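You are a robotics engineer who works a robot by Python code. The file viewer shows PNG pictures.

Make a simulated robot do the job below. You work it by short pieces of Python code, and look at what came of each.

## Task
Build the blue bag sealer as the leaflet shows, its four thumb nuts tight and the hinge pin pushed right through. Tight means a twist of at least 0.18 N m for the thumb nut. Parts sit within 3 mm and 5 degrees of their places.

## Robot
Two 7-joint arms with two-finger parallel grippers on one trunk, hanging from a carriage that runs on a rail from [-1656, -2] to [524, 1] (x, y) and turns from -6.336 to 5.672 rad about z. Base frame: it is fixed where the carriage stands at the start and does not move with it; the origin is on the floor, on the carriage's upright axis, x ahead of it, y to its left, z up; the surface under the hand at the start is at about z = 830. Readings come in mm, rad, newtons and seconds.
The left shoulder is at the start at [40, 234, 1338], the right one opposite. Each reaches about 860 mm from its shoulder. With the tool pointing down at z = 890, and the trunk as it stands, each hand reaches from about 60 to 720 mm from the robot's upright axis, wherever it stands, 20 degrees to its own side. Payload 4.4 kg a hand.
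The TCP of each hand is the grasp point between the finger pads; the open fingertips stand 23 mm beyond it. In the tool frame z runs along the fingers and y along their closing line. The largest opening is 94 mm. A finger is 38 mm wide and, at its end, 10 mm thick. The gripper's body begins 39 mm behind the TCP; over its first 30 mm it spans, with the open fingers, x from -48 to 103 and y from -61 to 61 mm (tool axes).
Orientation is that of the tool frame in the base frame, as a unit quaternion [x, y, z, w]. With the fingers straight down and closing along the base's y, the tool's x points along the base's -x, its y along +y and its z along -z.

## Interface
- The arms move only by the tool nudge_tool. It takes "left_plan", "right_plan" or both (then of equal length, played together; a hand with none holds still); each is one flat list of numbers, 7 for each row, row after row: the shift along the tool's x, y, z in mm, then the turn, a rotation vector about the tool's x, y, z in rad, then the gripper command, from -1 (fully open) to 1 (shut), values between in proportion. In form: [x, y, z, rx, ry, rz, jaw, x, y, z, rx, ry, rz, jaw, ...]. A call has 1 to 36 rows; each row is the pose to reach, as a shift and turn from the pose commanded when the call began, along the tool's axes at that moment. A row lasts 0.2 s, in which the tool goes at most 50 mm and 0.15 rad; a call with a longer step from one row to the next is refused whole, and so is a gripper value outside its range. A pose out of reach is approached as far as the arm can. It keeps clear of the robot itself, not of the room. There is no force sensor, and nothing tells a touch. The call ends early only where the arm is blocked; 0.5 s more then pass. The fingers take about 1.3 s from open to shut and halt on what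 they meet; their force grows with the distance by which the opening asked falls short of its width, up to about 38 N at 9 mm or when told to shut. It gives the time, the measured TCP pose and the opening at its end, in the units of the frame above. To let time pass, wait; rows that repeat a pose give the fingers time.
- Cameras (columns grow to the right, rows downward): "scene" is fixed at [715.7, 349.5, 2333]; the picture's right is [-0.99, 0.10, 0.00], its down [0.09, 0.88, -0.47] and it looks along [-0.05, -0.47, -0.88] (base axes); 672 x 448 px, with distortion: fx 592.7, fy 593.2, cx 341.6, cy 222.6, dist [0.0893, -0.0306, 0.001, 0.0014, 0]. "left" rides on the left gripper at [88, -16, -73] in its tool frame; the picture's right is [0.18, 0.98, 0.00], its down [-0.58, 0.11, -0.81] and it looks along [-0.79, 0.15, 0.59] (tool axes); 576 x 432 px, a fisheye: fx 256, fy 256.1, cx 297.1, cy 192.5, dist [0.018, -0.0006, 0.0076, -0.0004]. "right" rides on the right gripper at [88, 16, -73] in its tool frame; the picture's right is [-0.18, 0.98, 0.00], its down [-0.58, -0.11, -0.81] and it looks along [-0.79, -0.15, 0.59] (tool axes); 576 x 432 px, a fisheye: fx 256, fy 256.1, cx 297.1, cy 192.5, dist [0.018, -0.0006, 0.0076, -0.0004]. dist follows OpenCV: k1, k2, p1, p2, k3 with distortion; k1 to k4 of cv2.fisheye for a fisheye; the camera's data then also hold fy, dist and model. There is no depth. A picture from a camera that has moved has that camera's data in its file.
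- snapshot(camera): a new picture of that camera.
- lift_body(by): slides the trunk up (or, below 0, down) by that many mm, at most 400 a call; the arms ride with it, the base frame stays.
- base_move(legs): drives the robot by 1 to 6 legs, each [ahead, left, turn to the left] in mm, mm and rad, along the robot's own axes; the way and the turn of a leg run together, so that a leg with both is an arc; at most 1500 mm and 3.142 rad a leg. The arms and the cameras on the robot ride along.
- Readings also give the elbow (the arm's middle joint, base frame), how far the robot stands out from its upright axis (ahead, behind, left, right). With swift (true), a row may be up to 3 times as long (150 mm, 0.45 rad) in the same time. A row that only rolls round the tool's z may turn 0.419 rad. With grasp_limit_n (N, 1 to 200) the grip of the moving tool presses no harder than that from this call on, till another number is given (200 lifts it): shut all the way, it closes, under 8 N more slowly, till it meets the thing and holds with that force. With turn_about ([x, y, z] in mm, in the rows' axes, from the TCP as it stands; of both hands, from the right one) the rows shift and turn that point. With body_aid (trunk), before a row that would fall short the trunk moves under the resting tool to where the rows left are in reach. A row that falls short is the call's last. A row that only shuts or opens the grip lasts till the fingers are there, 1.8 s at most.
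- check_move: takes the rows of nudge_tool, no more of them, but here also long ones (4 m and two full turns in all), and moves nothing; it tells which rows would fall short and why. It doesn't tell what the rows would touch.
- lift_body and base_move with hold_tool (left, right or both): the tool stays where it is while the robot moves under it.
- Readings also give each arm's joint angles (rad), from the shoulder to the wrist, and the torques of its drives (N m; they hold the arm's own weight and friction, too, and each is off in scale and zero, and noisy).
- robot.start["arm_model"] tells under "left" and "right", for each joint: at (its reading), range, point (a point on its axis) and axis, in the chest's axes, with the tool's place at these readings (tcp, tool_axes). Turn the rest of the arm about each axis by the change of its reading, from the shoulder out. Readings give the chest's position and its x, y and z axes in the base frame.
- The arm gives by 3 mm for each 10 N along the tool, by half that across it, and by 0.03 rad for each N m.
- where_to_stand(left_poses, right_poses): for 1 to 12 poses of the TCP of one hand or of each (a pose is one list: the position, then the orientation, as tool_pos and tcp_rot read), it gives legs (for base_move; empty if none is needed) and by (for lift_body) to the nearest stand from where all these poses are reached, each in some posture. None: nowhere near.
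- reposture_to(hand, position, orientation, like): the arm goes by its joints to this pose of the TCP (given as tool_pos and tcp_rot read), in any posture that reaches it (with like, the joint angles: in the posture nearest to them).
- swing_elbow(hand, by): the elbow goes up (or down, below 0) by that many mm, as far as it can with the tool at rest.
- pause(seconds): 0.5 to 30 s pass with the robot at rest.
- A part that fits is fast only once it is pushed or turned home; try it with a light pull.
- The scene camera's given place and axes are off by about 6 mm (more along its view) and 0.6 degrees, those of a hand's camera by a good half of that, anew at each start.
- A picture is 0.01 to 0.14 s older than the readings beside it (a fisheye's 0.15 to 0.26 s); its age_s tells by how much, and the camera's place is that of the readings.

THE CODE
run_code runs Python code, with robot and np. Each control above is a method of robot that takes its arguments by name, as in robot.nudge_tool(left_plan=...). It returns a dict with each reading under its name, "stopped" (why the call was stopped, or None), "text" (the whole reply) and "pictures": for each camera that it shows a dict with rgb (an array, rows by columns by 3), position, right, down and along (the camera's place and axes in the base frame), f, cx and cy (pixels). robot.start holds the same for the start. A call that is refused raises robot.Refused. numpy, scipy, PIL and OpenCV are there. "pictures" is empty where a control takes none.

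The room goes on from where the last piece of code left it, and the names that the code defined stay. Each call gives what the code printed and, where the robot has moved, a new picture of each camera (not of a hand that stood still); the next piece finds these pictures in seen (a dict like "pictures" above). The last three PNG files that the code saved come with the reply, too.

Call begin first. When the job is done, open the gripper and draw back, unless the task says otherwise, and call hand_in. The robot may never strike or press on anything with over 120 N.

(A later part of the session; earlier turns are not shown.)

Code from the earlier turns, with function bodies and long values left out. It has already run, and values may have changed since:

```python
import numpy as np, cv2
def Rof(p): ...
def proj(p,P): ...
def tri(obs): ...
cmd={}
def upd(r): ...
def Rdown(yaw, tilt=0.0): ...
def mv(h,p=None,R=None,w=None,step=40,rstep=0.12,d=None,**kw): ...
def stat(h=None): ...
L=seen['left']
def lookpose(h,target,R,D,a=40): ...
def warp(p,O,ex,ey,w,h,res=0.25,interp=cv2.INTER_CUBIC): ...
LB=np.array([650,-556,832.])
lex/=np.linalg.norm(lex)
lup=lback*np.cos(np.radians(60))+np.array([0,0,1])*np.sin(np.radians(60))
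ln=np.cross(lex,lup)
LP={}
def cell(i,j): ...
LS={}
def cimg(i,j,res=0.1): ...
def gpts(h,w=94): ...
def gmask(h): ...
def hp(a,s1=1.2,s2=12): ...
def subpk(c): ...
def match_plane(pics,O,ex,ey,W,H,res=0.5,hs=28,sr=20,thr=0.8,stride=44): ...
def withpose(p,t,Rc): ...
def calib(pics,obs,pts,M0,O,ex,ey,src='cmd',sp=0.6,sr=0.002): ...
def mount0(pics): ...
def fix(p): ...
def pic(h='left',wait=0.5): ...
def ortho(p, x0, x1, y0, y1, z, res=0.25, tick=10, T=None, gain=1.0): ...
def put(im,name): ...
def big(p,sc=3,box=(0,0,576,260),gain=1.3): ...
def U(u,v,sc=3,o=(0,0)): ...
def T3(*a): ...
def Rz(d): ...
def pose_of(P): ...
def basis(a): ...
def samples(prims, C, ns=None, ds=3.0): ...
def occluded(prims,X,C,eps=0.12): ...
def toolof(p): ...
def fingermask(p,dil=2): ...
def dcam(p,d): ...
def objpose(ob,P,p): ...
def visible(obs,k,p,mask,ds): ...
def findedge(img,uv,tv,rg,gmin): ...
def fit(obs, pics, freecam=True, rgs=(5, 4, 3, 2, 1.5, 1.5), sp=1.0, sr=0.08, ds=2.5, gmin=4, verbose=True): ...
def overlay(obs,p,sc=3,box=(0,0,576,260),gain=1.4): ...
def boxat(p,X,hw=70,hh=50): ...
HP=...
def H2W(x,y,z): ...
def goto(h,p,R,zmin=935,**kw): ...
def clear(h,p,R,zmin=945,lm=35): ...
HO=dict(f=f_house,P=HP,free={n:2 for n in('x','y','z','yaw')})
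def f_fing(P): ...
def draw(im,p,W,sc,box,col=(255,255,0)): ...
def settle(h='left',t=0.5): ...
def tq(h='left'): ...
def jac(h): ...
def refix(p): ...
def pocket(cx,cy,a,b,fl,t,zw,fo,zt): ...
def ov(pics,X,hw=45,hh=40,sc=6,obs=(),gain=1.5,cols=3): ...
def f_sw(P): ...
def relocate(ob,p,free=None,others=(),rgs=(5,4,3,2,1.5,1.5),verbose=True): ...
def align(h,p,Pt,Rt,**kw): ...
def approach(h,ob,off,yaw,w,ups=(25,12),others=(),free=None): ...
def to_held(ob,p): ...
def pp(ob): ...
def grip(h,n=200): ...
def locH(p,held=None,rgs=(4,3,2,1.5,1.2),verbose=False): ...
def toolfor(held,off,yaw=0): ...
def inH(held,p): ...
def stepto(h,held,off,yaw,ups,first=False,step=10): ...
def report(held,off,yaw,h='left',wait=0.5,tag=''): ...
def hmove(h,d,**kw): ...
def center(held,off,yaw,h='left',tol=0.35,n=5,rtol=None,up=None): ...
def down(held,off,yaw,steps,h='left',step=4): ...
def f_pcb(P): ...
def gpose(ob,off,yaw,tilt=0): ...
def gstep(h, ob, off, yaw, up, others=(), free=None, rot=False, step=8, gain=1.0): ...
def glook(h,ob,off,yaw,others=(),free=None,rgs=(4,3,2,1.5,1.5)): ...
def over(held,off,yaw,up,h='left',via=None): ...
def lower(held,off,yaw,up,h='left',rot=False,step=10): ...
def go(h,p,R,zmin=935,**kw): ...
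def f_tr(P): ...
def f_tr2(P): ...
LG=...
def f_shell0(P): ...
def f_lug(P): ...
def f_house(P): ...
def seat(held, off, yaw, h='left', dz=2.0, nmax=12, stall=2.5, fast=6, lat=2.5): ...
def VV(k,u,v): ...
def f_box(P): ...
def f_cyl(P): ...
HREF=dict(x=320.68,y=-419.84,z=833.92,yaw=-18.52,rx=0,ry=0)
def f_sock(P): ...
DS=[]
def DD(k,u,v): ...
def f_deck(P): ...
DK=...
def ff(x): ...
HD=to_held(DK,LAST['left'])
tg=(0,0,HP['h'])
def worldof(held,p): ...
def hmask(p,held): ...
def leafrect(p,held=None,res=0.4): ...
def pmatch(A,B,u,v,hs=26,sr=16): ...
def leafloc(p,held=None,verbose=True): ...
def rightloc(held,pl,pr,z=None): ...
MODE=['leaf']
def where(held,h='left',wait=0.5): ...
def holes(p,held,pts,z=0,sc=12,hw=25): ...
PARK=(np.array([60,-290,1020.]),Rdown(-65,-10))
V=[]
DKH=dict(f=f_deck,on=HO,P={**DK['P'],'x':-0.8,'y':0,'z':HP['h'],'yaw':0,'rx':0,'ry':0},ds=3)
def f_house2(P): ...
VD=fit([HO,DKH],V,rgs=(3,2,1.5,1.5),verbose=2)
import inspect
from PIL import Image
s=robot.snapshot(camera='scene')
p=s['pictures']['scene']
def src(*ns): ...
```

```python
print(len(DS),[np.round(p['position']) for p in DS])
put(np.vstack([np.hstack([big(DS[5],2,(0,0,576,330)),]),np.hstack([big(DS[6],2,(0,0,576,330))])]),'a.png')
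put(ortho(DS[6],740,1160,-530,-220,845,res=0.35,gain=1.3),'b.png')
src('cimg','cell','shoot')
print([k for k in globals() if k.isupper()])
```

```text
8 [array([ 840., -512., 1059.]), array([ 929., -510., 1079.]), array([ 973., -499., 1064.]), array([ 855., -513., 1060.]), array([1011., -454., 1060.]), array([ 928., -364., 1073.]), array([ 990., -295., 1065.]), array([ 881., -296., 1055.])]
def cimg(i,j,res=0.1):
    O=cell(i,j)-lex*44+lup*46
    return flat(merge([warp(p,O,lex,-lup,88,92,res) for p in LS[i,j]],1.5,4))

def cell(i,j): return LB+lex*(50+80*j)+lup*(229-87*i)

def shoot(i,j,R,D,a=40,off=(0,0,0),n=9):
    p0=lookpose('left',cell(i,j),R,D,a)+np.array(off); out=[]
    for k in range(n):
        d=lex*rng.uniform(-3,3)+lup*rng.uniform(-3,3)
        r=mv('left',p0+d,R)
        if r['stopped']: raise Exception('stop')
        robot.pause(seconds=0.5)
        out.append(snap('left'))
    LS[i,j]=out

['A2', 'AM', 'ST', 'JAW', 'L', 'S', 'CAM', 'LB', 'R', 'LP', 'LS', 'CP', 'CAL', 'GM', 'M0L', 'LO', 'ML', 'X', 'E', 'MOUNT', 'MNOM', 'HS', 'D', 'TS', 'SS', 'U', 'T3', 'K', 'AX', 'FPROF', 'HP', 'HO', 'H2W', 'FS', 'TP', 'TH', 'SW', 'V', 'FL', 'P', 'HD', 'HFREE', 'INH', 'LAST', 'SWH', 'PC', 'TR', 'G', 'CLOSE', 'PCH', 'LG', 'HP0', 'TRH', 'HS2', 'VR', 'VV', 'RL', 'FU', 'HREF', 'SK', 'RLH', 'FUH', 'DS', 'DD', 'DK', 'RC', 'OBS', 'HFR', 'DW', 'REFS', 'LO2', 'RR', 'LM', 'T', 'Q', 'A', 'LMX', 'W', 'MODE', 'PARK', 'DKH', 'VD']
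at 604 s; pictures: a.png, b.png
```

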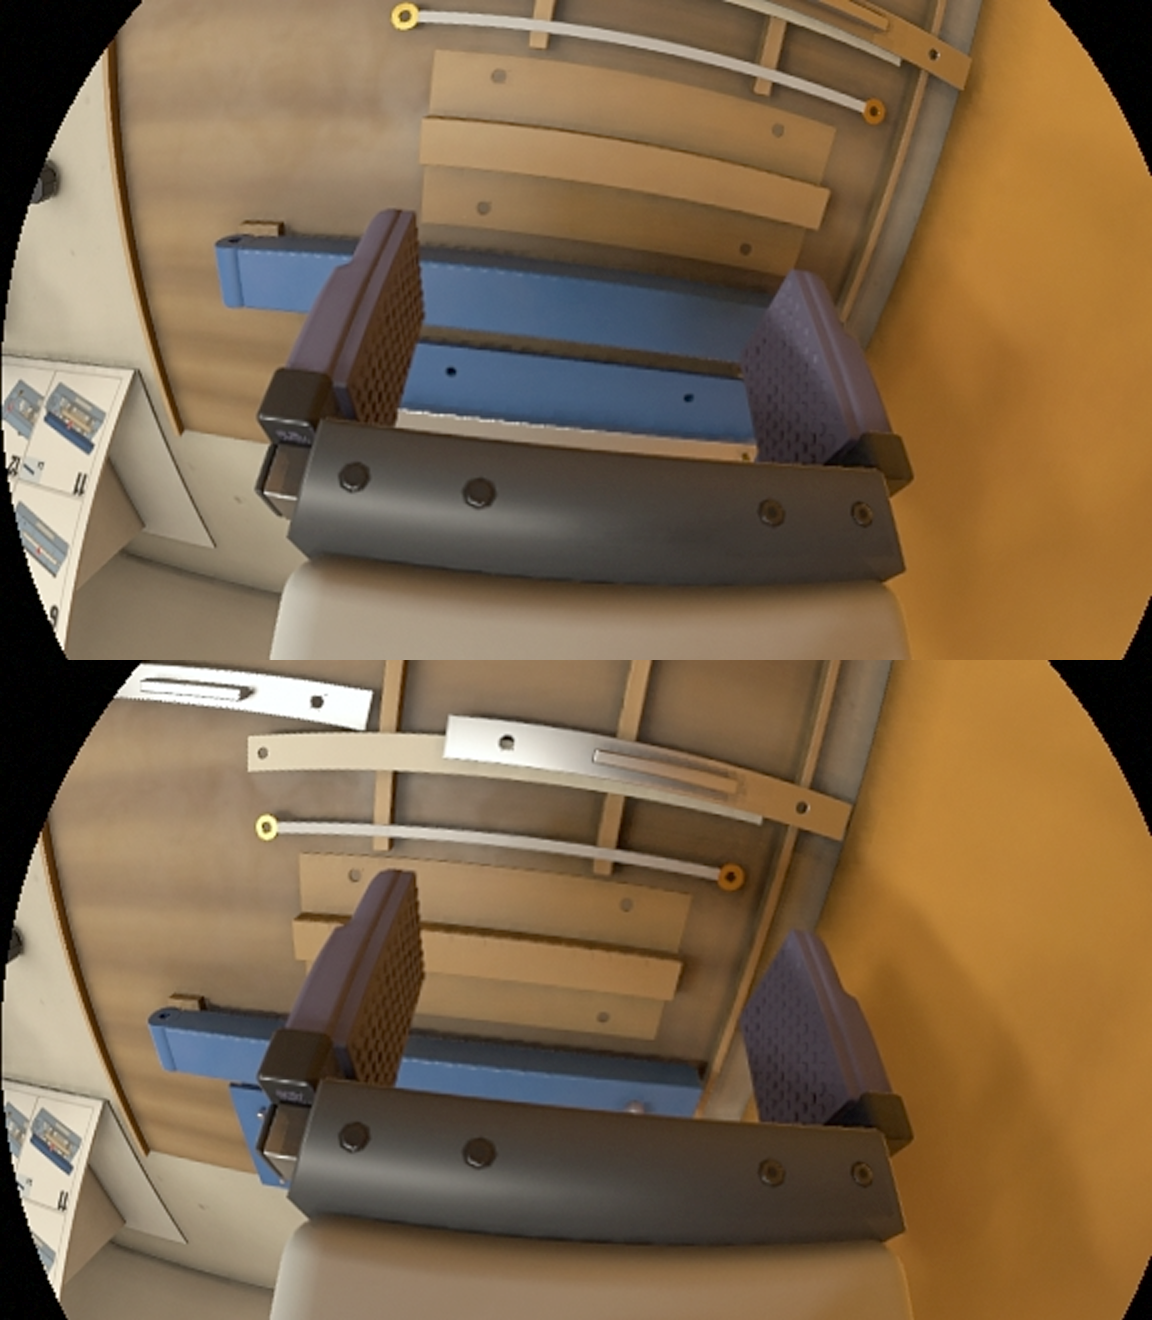

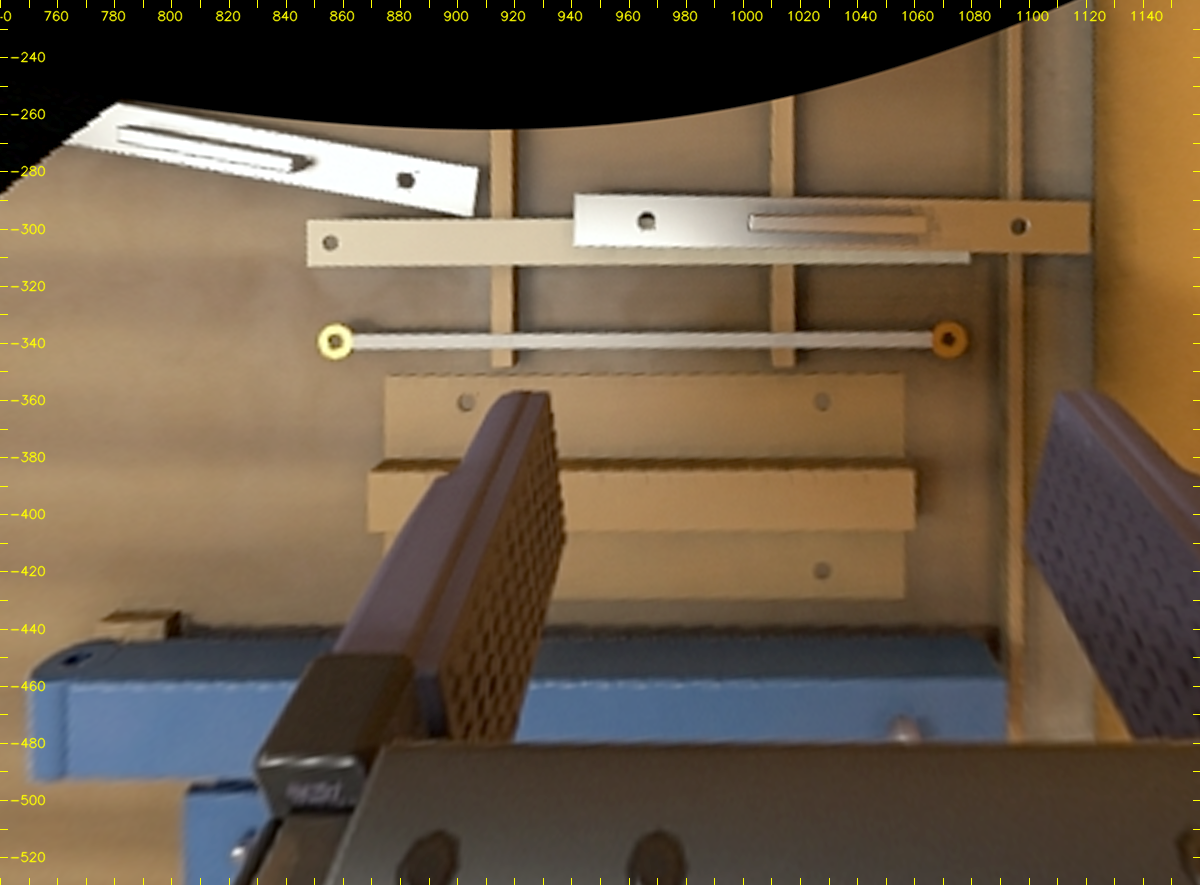

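```python
print(LS.keys())
ims=[cimg(0,4,0.14),cimg(1,0,0.14),cimg(1,1,0.14),cimg(1,2,0.14)]
put(np.vstack([np.hstack(ims[:2]),np.hstack(ims[2:])]).astype(np.uint8),'a.png')
ims=[cimg(1,3,0.14),cimg(1,4,0.14),cimg(2,0,0.14),cimg(2,1,0.14)]
put(np.vstack([np.hstack(ims[:2]),np.hstack(ims[2:])]).astype(np.uint8),'b.png')
```

```text
dict_keys([(0, 1), (0, 2), (1, 4), (2, 4), (2, 3), (2, 2), (2, 1), (2, 0)])
Traceback (most recent call last):
  File "code83", line 3, in <module>
    ims=[cimg(0,4,0.14),cimg(1,0,0.14),cimg(1,1,0.14),cimg(1,2,0.14)]
         ~~~~^^^^^^^^^^
  File "code10", line 32, in cimg
    return flat(merge([warp(p,O,lex,-lup,88,92,res) for p in LS[i,j]],1.5,4))
                                                             ~~^^^^^
KeyError: (0, 4)
at 604 s; pictures: none, as the robot has not moved
```

```python
print(type(LP), len(LP), type(L), (list(LP.keys()) if isinstance(LP,dict) else ''))
def bestcell(i,j,res=0.14):
    c=cell(i,j); cand=[]
    allp=[p for v in LS.values() for p in v[:1]]+(list(LP.values()) if isinstance(LP,dict) else list(LP))
    for p in allp:
        if not isinstance(p,dict): continue
        uv=proj(p,np.array([c+lex*40*a+lup*40*b for a in(-1,1) for b in(-1,1)]))
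        if uv[:,1].min()<0 or uv[:,1].max()>215 or uv[:,0].min()<60 or uv[:,0].max()>540: continue
        area=cv2.contourArea(cv2.convexHull(uv.astype(np.float32))); cand.append((area,p))
    cand.sort(key=lambda a:-a[0])
    if not cand: return np.zeros((int(92/res),int(88/res),3),np.uint8)
    return warp(cand[0][1],c-lex*44+lup*46,lex,-lup,88,92,res)
ims=[bestcell(0,4),bestcell(1,0),bestcell(1,1),bestcell(1,2)]
s=np.min([i.shape for i in ims],0); ims=[i[:s[0],:s[1]] for i in ims]
put(np.vstack([np.hstack(ims[:2]),np.hstack(ims[2:])]).astype(np.uint8),'a.png')
ims=[bestcell(1,3),cimg(1,4,0.14),cimg(2,0,0.14),cimg(2,1,0.14)]
s=np.min([i.shape for i in ims],0); ims=[i[:s[0],:s[1]].astype(np.uint8) for i in ims]
put(np.vstack([np.hstack(ims[:2]),np.hstack(ims[2:])]).astype(np.uint8),'b.png')
```

```text
<class 'dict'> 10 <class 'dict'> [(0, 0), (0, 1), (0, 2), (0, 3), (0, 4), (1, 4), (1, 3), (1, 2), (1, 1), (1, 0)]
ecc fail
ecc fail
at 604 s; pictures: a.png, b.png
```

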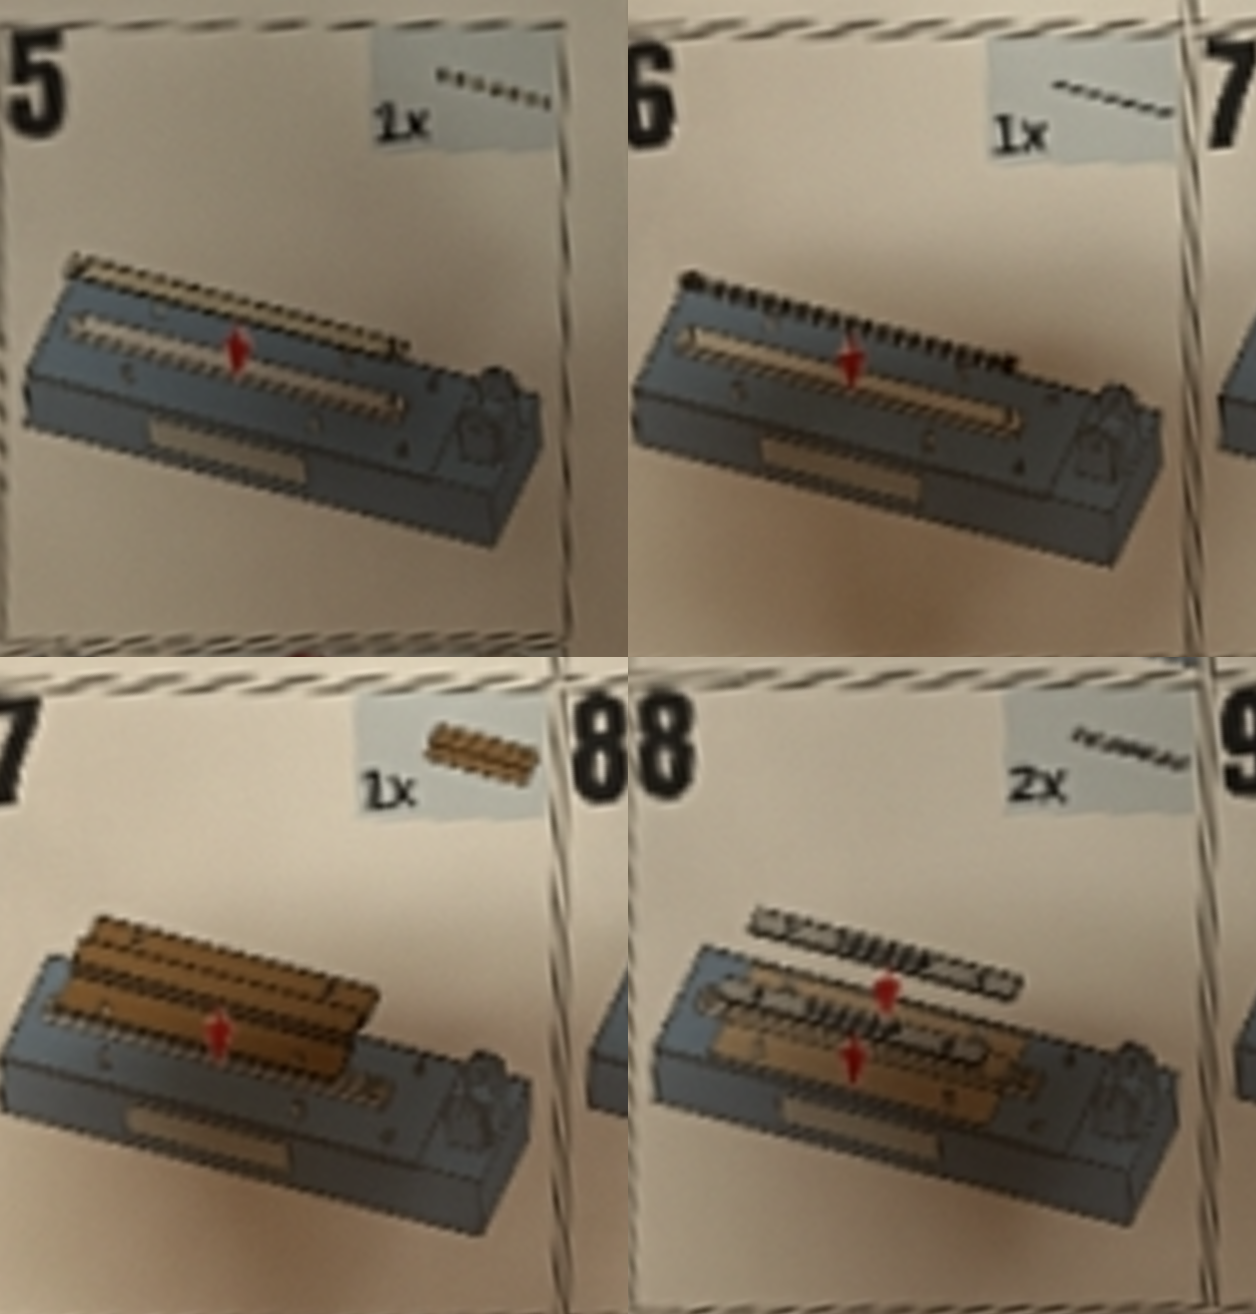

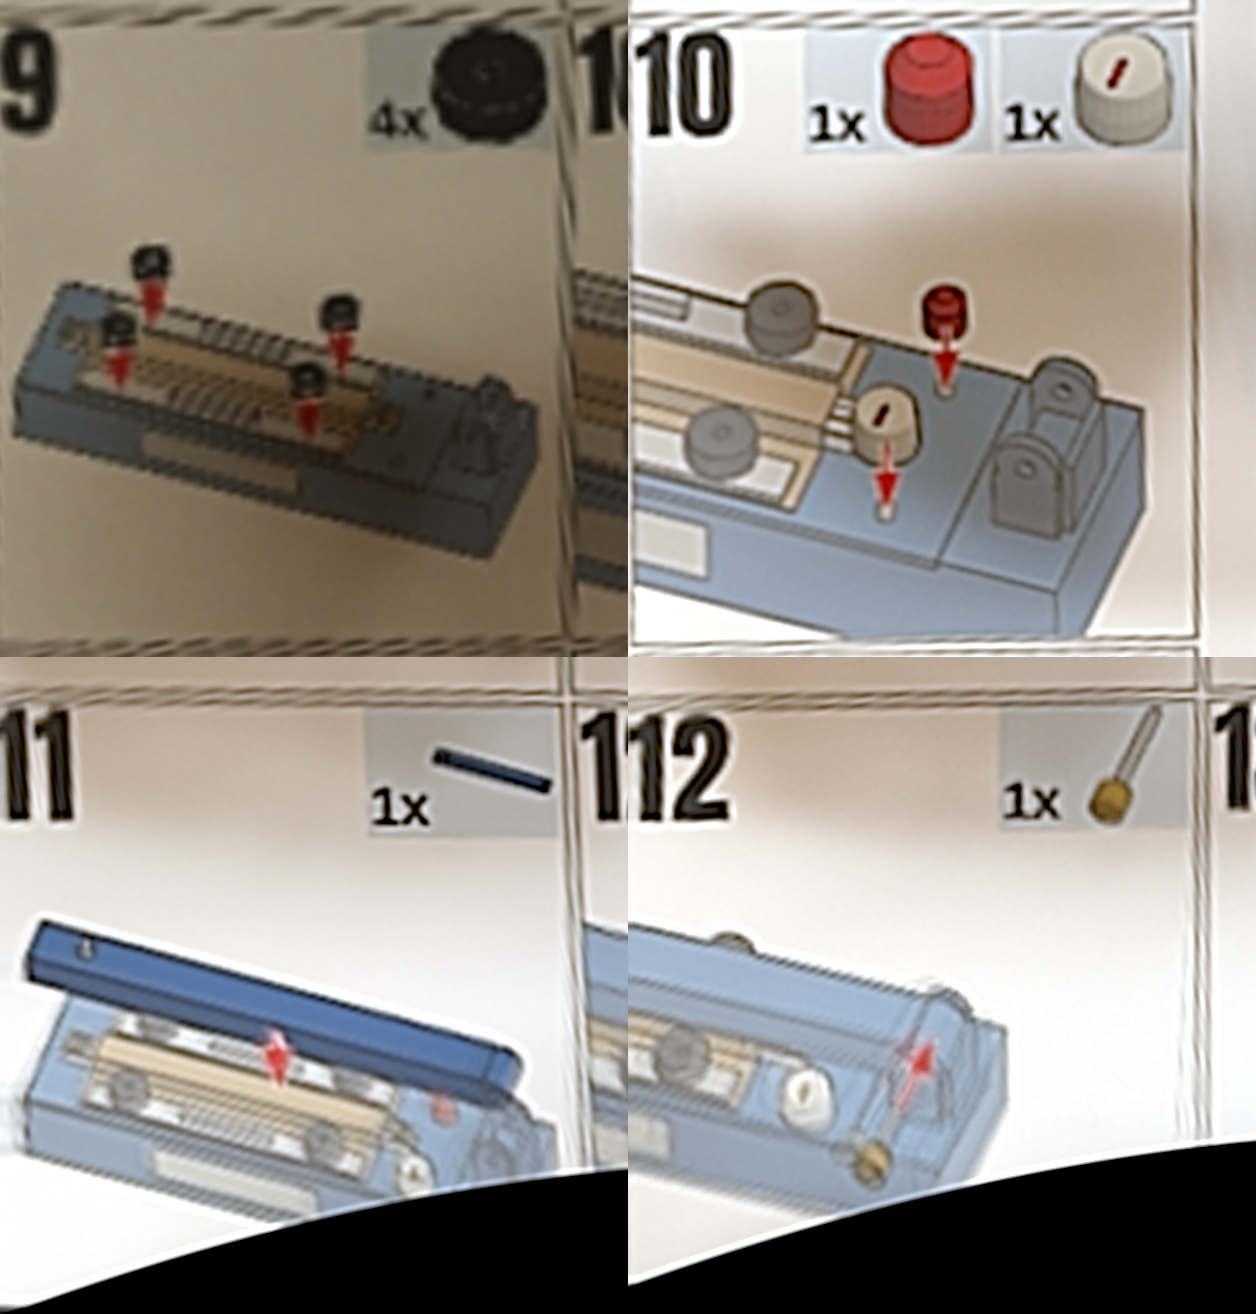

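```python
put(np.hstack([ortho(DS[k],1040,1180,-520,-230,830,res=0.35,gain=1.3) for k in (4,5,6)]),'a.png')
put(big(DS[7],2,(0,0,576,330)),'b.png')
stat()
```

```text
left p [ 275.  -388.5  997.7] dp [ 1.83 -2.6   0.58] drot(deg,base) [0.03 0.32 0.02] w 93.5 q [1.15, 0.02, -1.52, 1.68, 1.15, -1.65, 1.47] elb [600.8, -382.1, 1147.0]
right p [  61.1 -290.7 1019.9] dp [ 1.1 -0.7 -0.1] drot(deg,base) [-0.16 -0.34  0.61] w 93.6 q [1.49, 1.49, -1.98, 2.51, -2.1, 1.15, -2.48] elb [-211.7, -89.5, 1281.6]
at 604 s; pictures: a.png, b.png
```

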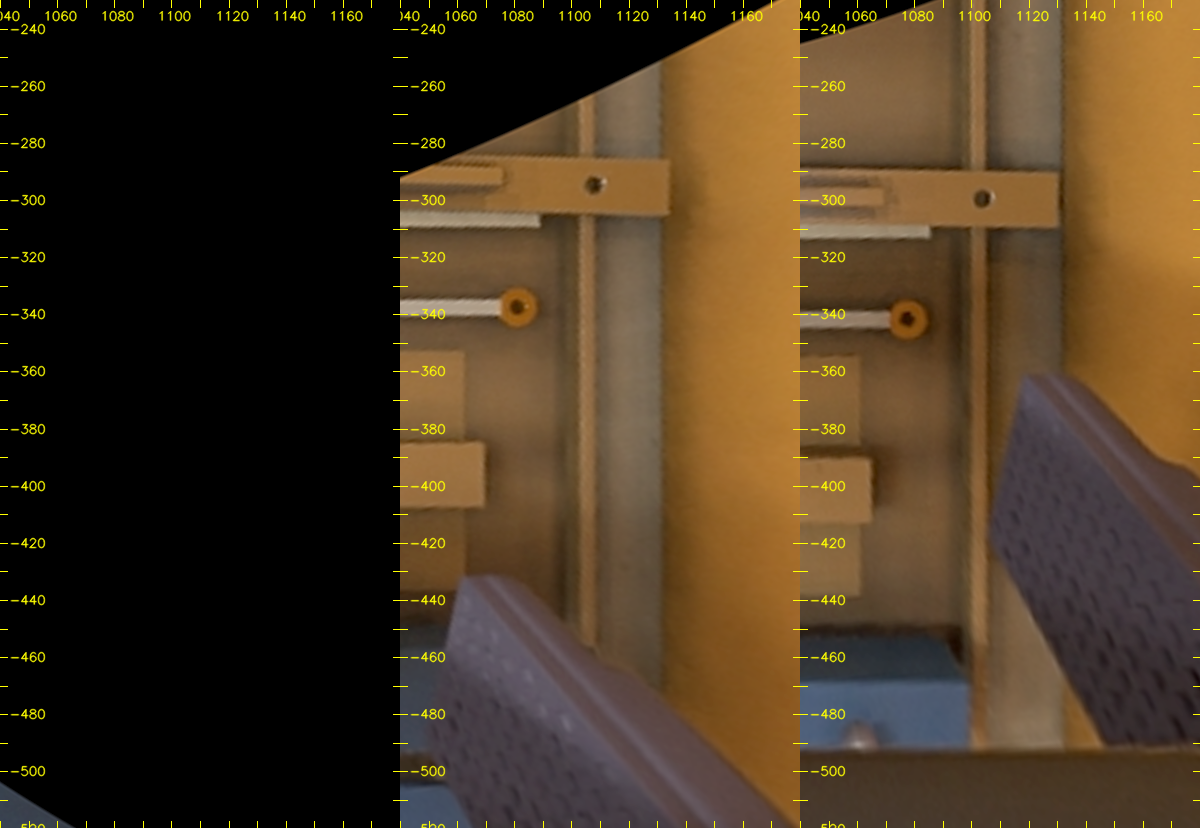

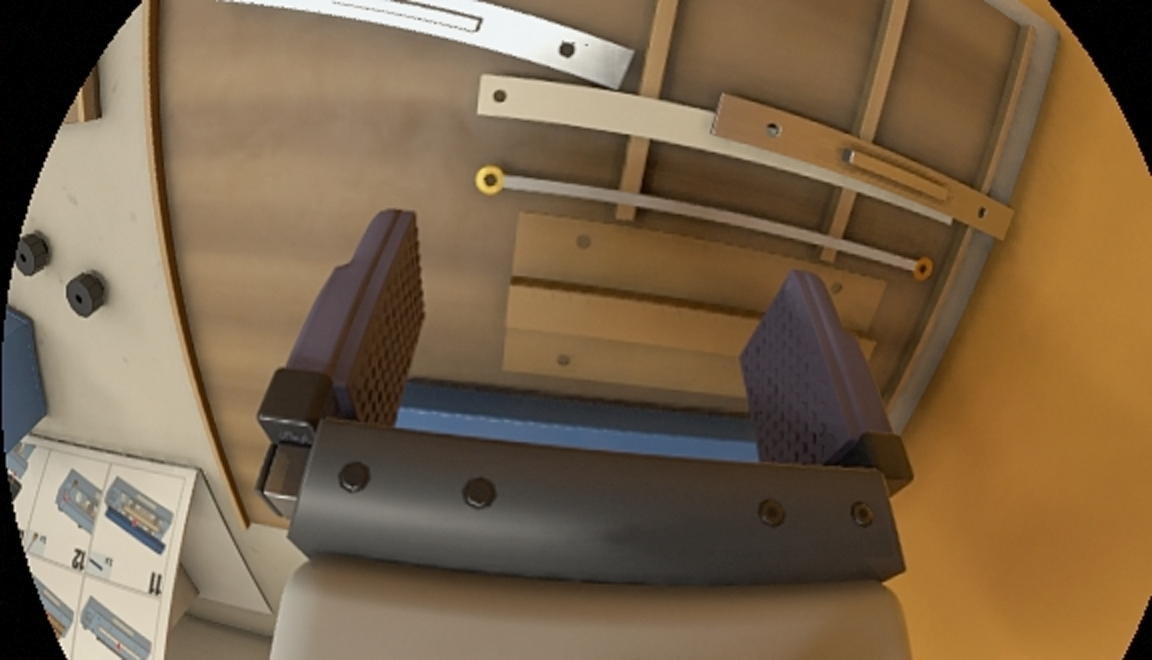

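```python
def clear(h,p,R,zmin=945,lm=35):
    W=p+gpts(h)@R.T
    ok=W[:,2].min()>zmin and W[:,2].max()<1380 and W[:,1].min()>-760 and W[:,0].max()<1112 and W[:,0].min()>-120
    a=(W-LB)@lex; u=(W-LB)@lup; n=(W-LB)@ln
    ok&=not np.any((a>-30)&(a<450)&(u<330)&(n<lm))
    o='right' if h=='left' else 'left'; W2=cmd[o][0]+gpts(o)@cmd[o][1].T
    ok&=np.linalg.norm(W[:,None]-W2[None],axis=2).min()>55
    return bool(ok)
go('left',(500,-330,1030),Rdown(-70))
go('left',(800,-300,1000),Rdown(0)); stat('left')
BS=[]
for tgt,hd,D,a in [((900,-300,845),0,170,40),((1010,-310,845),0,150,38),((1000,-310,845),-60,160,40),((900,-310,845),-90,170,40)]:
    R=Rdown(hd); P=lookpose('left',tgt,R,D,a); print(P)
    go('left',P,R,zmin=875); BS.append(pic('left')); stat('left')
put(np.vstack([np.hstack([big(p,1.5,(0,0,576,280)) for p in BS[i:i+2]]) for i in (0,2)]),'a.png')
```

```text
left p [ 801.2 -301.2 1001.5] dp [ 1.2 -1.2  1.5] drot(deg,base) [0.   0.34 0.11] w 93.5 q [0.78, 1.57, -1.26, 2.32, 1.23, -1.22, 2.39] elb [1004.3, -74.9, 1281.9]
[ 880.49 -303.55  902.23]
left p [ 880.9 -305.7  902.2] dp [ 0.41 -2.15 -0.03] drot(deg,base) [ 0.11  0.34 -0.  ] w 93.5 q [0.64, 1.53, -1.37, 2.0, 1.19, -0.94, 2.16] elb [1000.9, -79.2, 1265.7]
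[1007.14 -310.52  890.2 ]
path not clear [1007.14 -310.52  890.2 ]
Traceback (most recent call last):
  File "code86", line 15, in <module>
    go('left',P,R,zmin=875); BS.append(pic('left')); stat('left')
    ~~^^^^^^^^^^^^^^^^^^^^^
  File "code44", line 3, in go
    if not goto(h,p,R,zmin,**kw): raise Exception('not moved')
                                  ^^^^^^^^^^^^^^^^^^^^^^^^^^^^
Exception: not moved
at 610 s; pictures: scene, left
```

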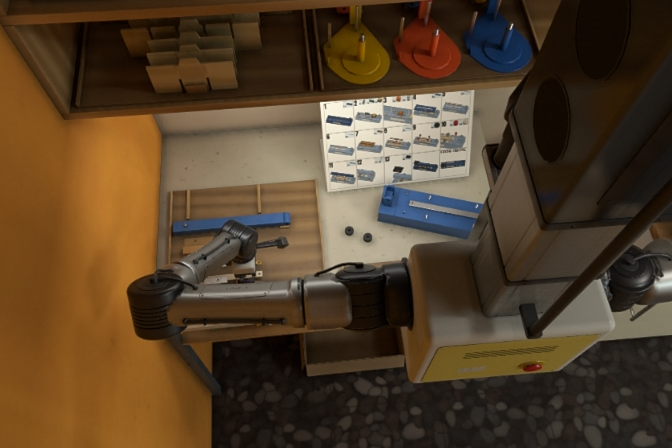

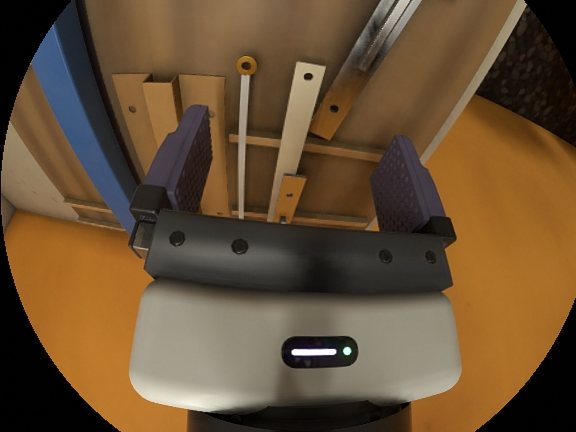

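```python
for P,hd in [((985,-305,915),0),((1030,-300,935),0),((1020,-300,925),-40),((960,-320,930),-90),((860,-300,930),-90)]:
    R=Rdown(hd)
    if goto('left',P,R,zmin=875): BS.append(pic('left')); stat('left')
put(np.vstack([np.hstack([big(p,1.25,(50,0,530,250)) for p in BS[i:i+2]]) for i in range(0,len(BS)-1,2)]),'a.png')
```

```text
left p [ 984.5 -309.4  914.8] dp [-0.5 -4.4 -0.2] drot(deg,base) [ 0.    0.34 -0.  ] w 93.5 q [0.63, 1.6, -1.34, 1.75, 1.46, -0.87, 1.77] elb [1003.4, -61.8, 1291.5]
left p [1030.2 -301.6  933.9] dp [ 0.2 -1.6 -1.1] drot(deg,base) [ 0.11  0.34 -0.  ] w 93.5 q [0.63, 1.65, -1.32, 1.66, 1.59, -0.88, 1.59] elb [1002.8, -48.7, 1304.9]
left p [1021.  -301.9  923.7] dp [ 1.  -1.9 -1.3] drot(deg,base) [ 0.19  0.18 -0.35] w 93.5 q [0.61, 1.64, -1.31, 1.68, 1.55, -0.87, 0.93] elb [1006.0, -58.2, 1298.0]
left p [ 960.9 -321.6  928.6] dp [ 0.9 -1.6 -1.4] drot(deg,base) [ 0.24  0.08 -0.24] w 93.5 q [0.61, 1.59, -1.25, 1.82, 1.42, -0.95, 0.28] elb [1005.8, -65.2, 1287.2]
left p [ 859.1 -302.1  929.3] dp [-0.9 -2.1 -0.7] drot(deg,base) [ 0.24  0.24 -0.24] w 93.5 q [0.58, 1.56, -1.25, 2.1, 1.18, -1.02, 0.66] elb [1004.1, -73.3, 1275.0]
at 620 s; pictures: scene, left, a.png
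```

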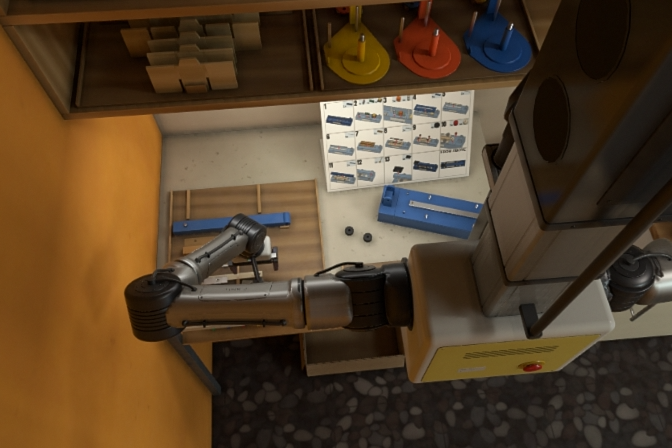

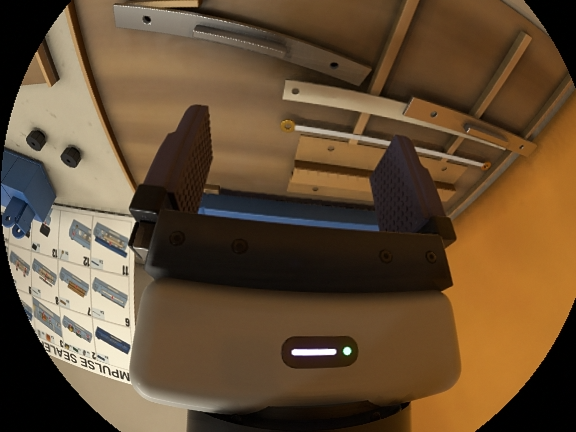

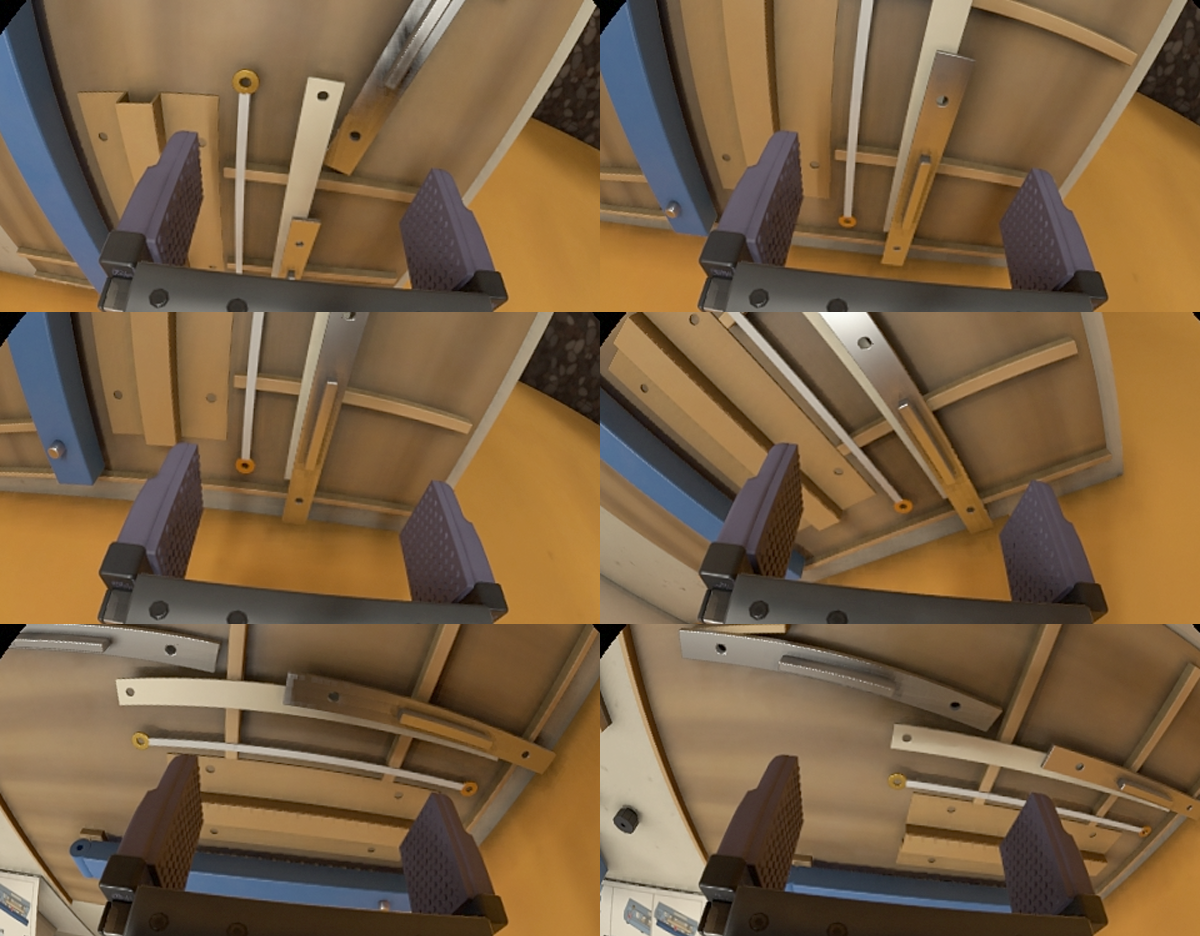

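```python
def BB(*a):
    X,e=tri([(BS[k],U(u,v,1.25,(50,0))) for k,u,v in a]); print(np.round(X,1),np.round(np.abs(np.array(e)).max(),1)); return X
print('strip near'); s0=BB((0,322,96),(4,130,68),(5,307,113))
print('wire'); w0=BB((0,245,81),(4,140,116),(5,297,156)); w1=BB((1,247,221),(2,245,154),(3,304,194),(4,469,165))
print('clamp1'); c0=BB((0,299,243),(1,342,100),(3,266,31),(4,333,73),(5,480,143)); c1=BB((1,297,248),(2,299,188),(3,370,198),(4,525,130))
print('clamp2'); d0=BB((0,355,135),(4,170,26),(5,355,81))
print('cloth'); BB((0,203,143),(4,210,145),(5,350,185)); BB((1,214,165),(2,210,85),(3,239,159),(4,398,171)); BB((1,126,158),(2,118,83),(3,44,76),(4,371,225))
put(np.vstack([big(BS[5],3,(120,0,560,190)),big(BS[4],3,(100,0,540,190))]),'a.png')
put(np.hstack([big(BS[0],4,(200,0,370,210)),big(BS[1],4,(220,0,370,210))]),'b.png')
```

```text
strip near
[ 857.2 -304.9  846.9] 1.0
wire
[ 856.8 -339.7  843.1] 1.5
[1073.9 -339.   843.6] 0.7
clamp1
[ 967.4 -297.5  847.4] 1.1
[1097.1 -299.2  845.6] 0.8
clamp2
[ 879.7 -282.8  839.9] 0.6
cloth
[ 899.6 -362.7  837.1] 0.9
[1030.2 -363.3  836.2] 0.6
[ 953.3 -337.9  940.9] 83.2
at 620 s; pictures: a.png, b.png
```

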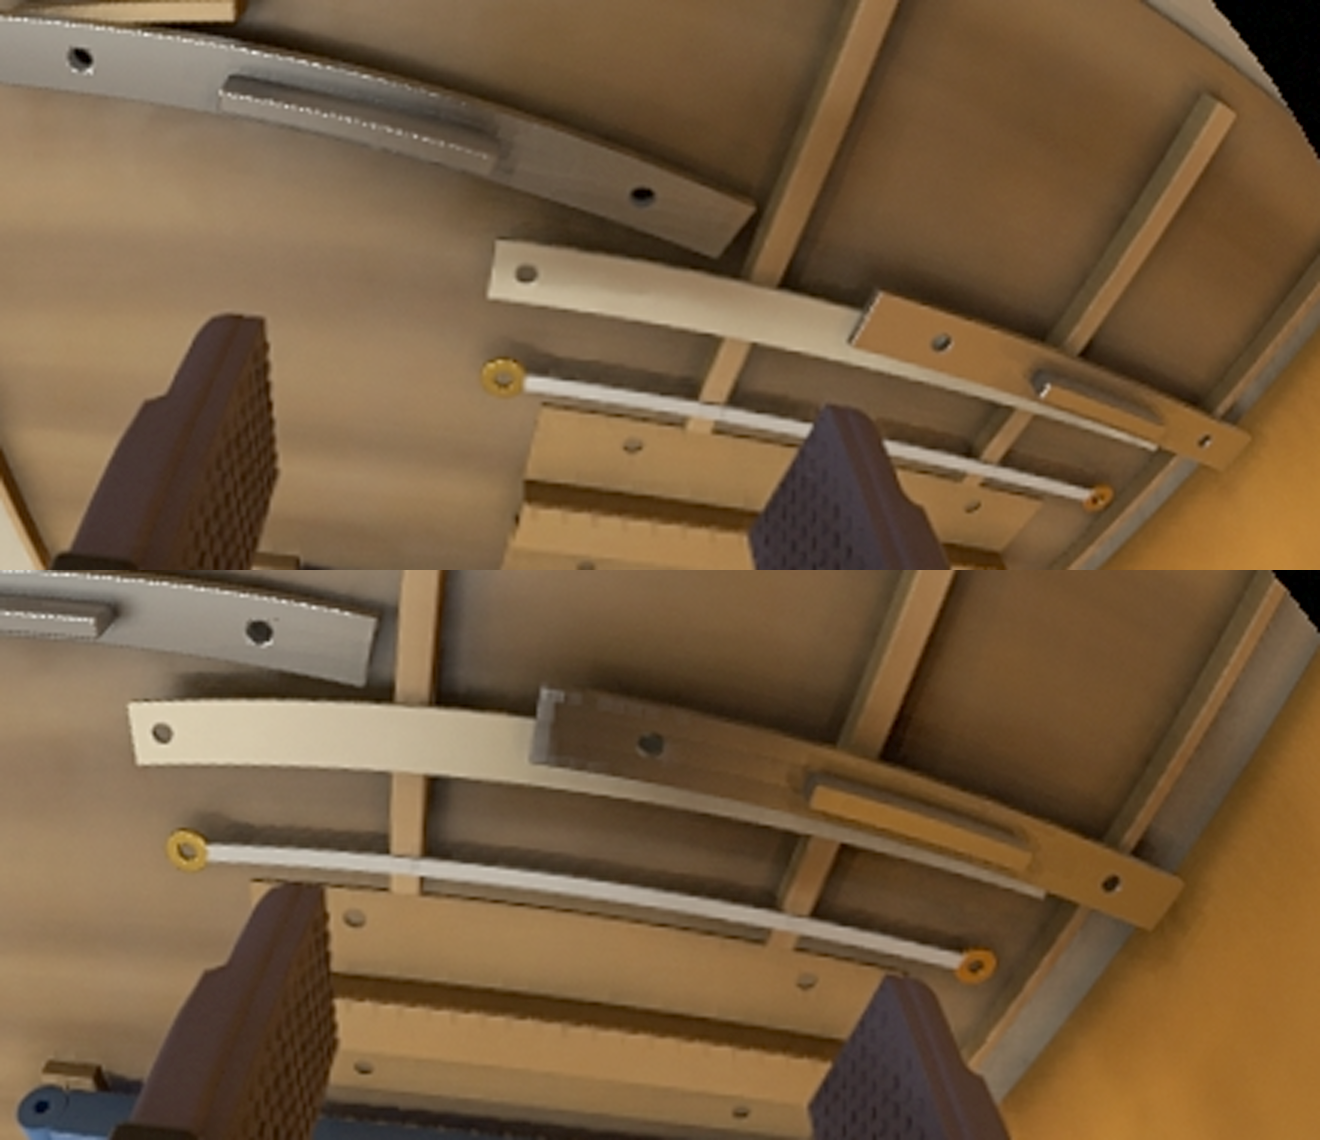

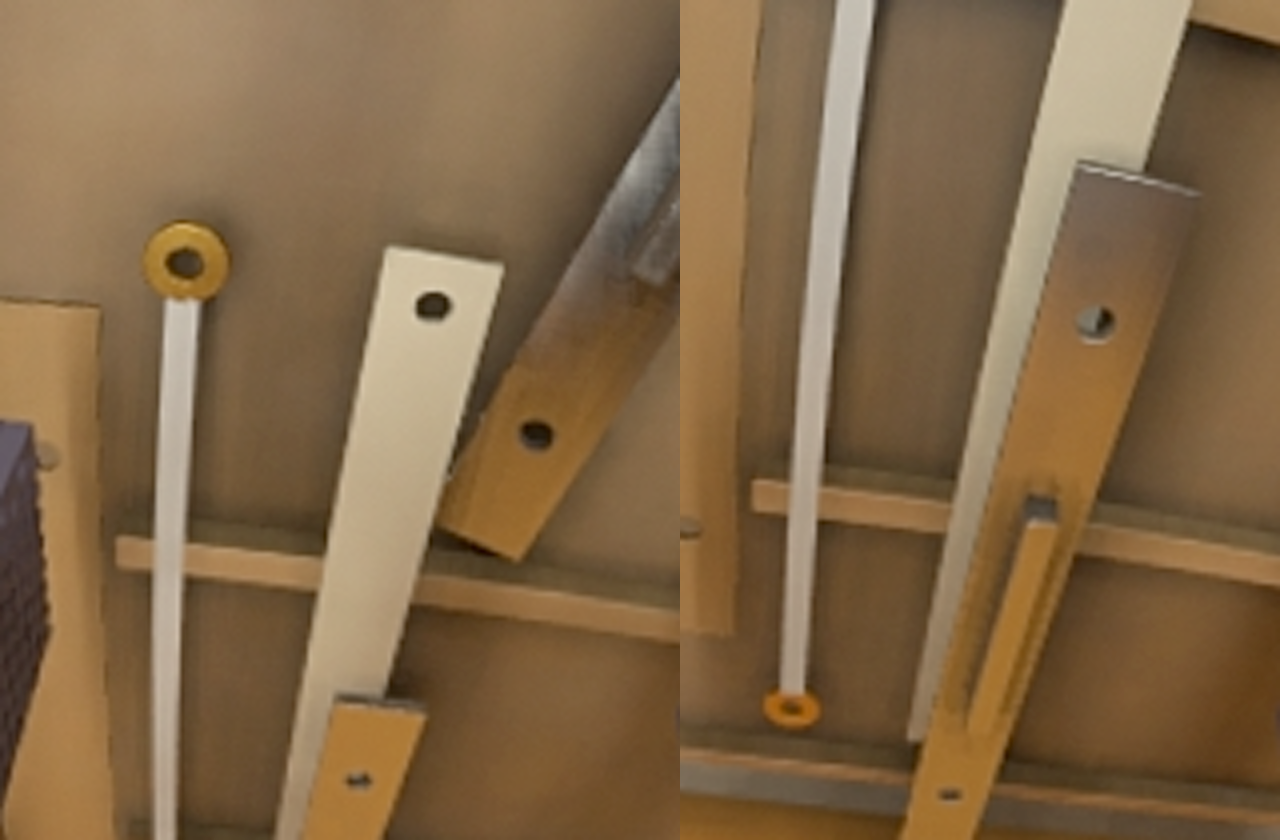

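```python
def f_clamp(P):
    t=P['t']
    return [('box',-P['a'],P['a'],-P['b'],P['b'],0,t,'tb'),('box',-P['ra'],P['ra'],-P['rb'],P['rb'],t,t+P['rh'],'tv')]+[('circ',(s*P['hx'],0,t),'z',P['hr']) for s in(-1,1)]
def f_strip(P):
    t=P['t']
    return [('box',-P['a'],P['a'],-P['b'],P['b'],0,t,'t')]+[('circ',(s*P['hx'],0,t),'z',P['hr']) for s in(-1,1)]
def f_wire(P):
    t=P['t']; pr=[('seg',(-P['hx']+7,s*P['b'],P['tr']),(P['hx']-7,s*P['b'],P['tr'])) for s in(-1,1)]
    for s in(-1,1): pr+=[('cyl',(s*P['hx'],0,0),'z',P['er'],t,'t'),('circ',(s*P['hx'],0,t),'z',P['hr'])]
    return pr
def f_cloth(P):
    t=P['t']
    pr=[('box',-P['a'],P['a'],-P['b'],P['b'],0,t,'t'),('box',-P['ca'],P['ca'],-P['cb'],P['cb'],t,P['h'],'tb')]
    return pr+[('circ',(sx*P['hx'],sy*P['hy'],t),'z',P['hr']) for sx in(-1,1) for sy in(-1,1)]
def f_rails(P):
    return [('box',s*P['d']-P['b'],s*P['d']+P['b'],-P['a'],P['a'],0,P['h'],'t') for s in(-1,1)]
C1=dict(f=f_clamp,P=dict(x=1032.2,y=-298.3,z=843.5,yaw=-0.7,rx=0,ry=0.8,a=90,b=9,t=3,ra=30,rb=2.6,rh=6,hx=64.8,hr=2.85),free=dict(x=1,y=1,z=1,yaw=.5,rx=2,ry=.5,a=2,b=1,t=.5,ra=2,rb=1,rh=2))
C2=dict(f=f_clamp,P={**C1['P'],'x':815.8,'y':-272,'z':836.5,'yaw':-9.6,'ry':0},free=dict(x=2,y=2,z=1,yaw=1,rx=1,ry=.5,a=2,b=1,t=.5,ra=2,rb=1,rh=2))
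SP=dict(f=f_strip,P=dict(x=965.1,y=-305,z=843.6,yaw=0,rx=0,ry=0.9,a=115.7,b=8,t=1.3,hx=107.9,hr=2.5),free=dict(x=1,y=1,z=1,yaw=.5,rx=1,ry=.5,a=1,b=1,hr=.5))
WI=dict(f=f_wire,P=dict(x=965.3,y=-339.4,z=842,yaw=0.2,rx=0,ry=0,b=2.5,t=1.5,tr=1.0,hx=108,er=6.2,hr=2.5),free=dict(x=1,y=1,z=1,yaw=.5,ry=.3,b=1,hx=1,er=1,hr=.5,tr=.5))
CL=dict(f=f_cloth,P=dict(x=965,y=-393.8,z=835.7,yaw=-0.2,rx=0,ry=0,a=94,b=40.5,t=1,ca=94,cb=10.5,h=12,hx=64.8,hy=30.8,hr=2.9),free=dict(x=1,y=1,z=1,yaw=.5,a=2,b=2,ca=2,cb=2,h=3,hr=.5))
RA=dict(f=f_rails,P=dict(x=965.5,y=-275,z=835.7,yaw=0,d=49.5,b=3.5,a=74,h=6.5),free=dict(x=1,y=4,yaw=.5,d=1,b=1,a=4,h=1))
TOB=[C1,C2,SP,WI,CL,RA]
BS2=fit(TOB,BS,rgs=(5,4,3,2,1.5,1.5),sp=1.0,sr=.1)
put(np.vstack([overlay(TOB,BS2[5],3,(120,0,560,190)),overlay(TOB,BS2[4],3,(100,0,540,190))]),'a.png')
put(np.vstack([overlay(TOB,BS2[2],3,(80,0,500,190)),overlay(TOB,BS2[0],3,(80,0,500,210))]),'b.png')
```

```text
fit n=6593 med=0.14 x=1032.19(0.32) y=-298.38(0.32) z=845.57(0.31) yaw=-0.85(0.04) rx=-0.07(0.20) ry=0.99(0.06) a=90.02(0.11) b=9.21(0.02) t=0.15(0.08) ra=29.78(0.11) rb=2.85(0.03) rh=7.91(0.11) x=816.27(0.32) y=-271.32(0.33) z=841.52(0.33) yaw=-10.32(0.06) rx=9.56(0.34) ry=1.67(0.10) a=89.84(0.13) b=8.81(0.03) t=0.15(0.08) ra=30.50(0.13) rb=0.01(0.05) rh=4.12(0.12) x=965.10(0.32) y=-304.53(0.32) z=843.01(0.31) yaw=0.19(0.05) rx=-1.03(0.51) ry=1.08(0.07) a=115.98(0.14) b=8.11(0.03) hr=2.40(0.08) x=965.13(0.32) y=-339.41(0.32) z=842.12(0.32) yaw=0.18(0.05) ry=0.04(0.07) b=2.57(0.02) hx=107.86(0.13) er=6.05(0.05) hr=2.47(0.07) tr=1.36(0.12) x=965.07(0.32) y=-394.09(0.33) z=834.94(0.31) yaw=0.19(0.05) a=94.49(0.10) b=40.69(0.05) ca=94.67(0.13) cb=10.35(0.03) h=12.26(0.05) hr=3.06(0.05) x=964.88(0.31) y=-275.28(0.36) yaw=0.22(0.05) d=49.93(0.06) b=3.83(0.02) a=73.81(0.18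) h=5.83(0.31)
at 620 s; pictures: a.png, b.png
```

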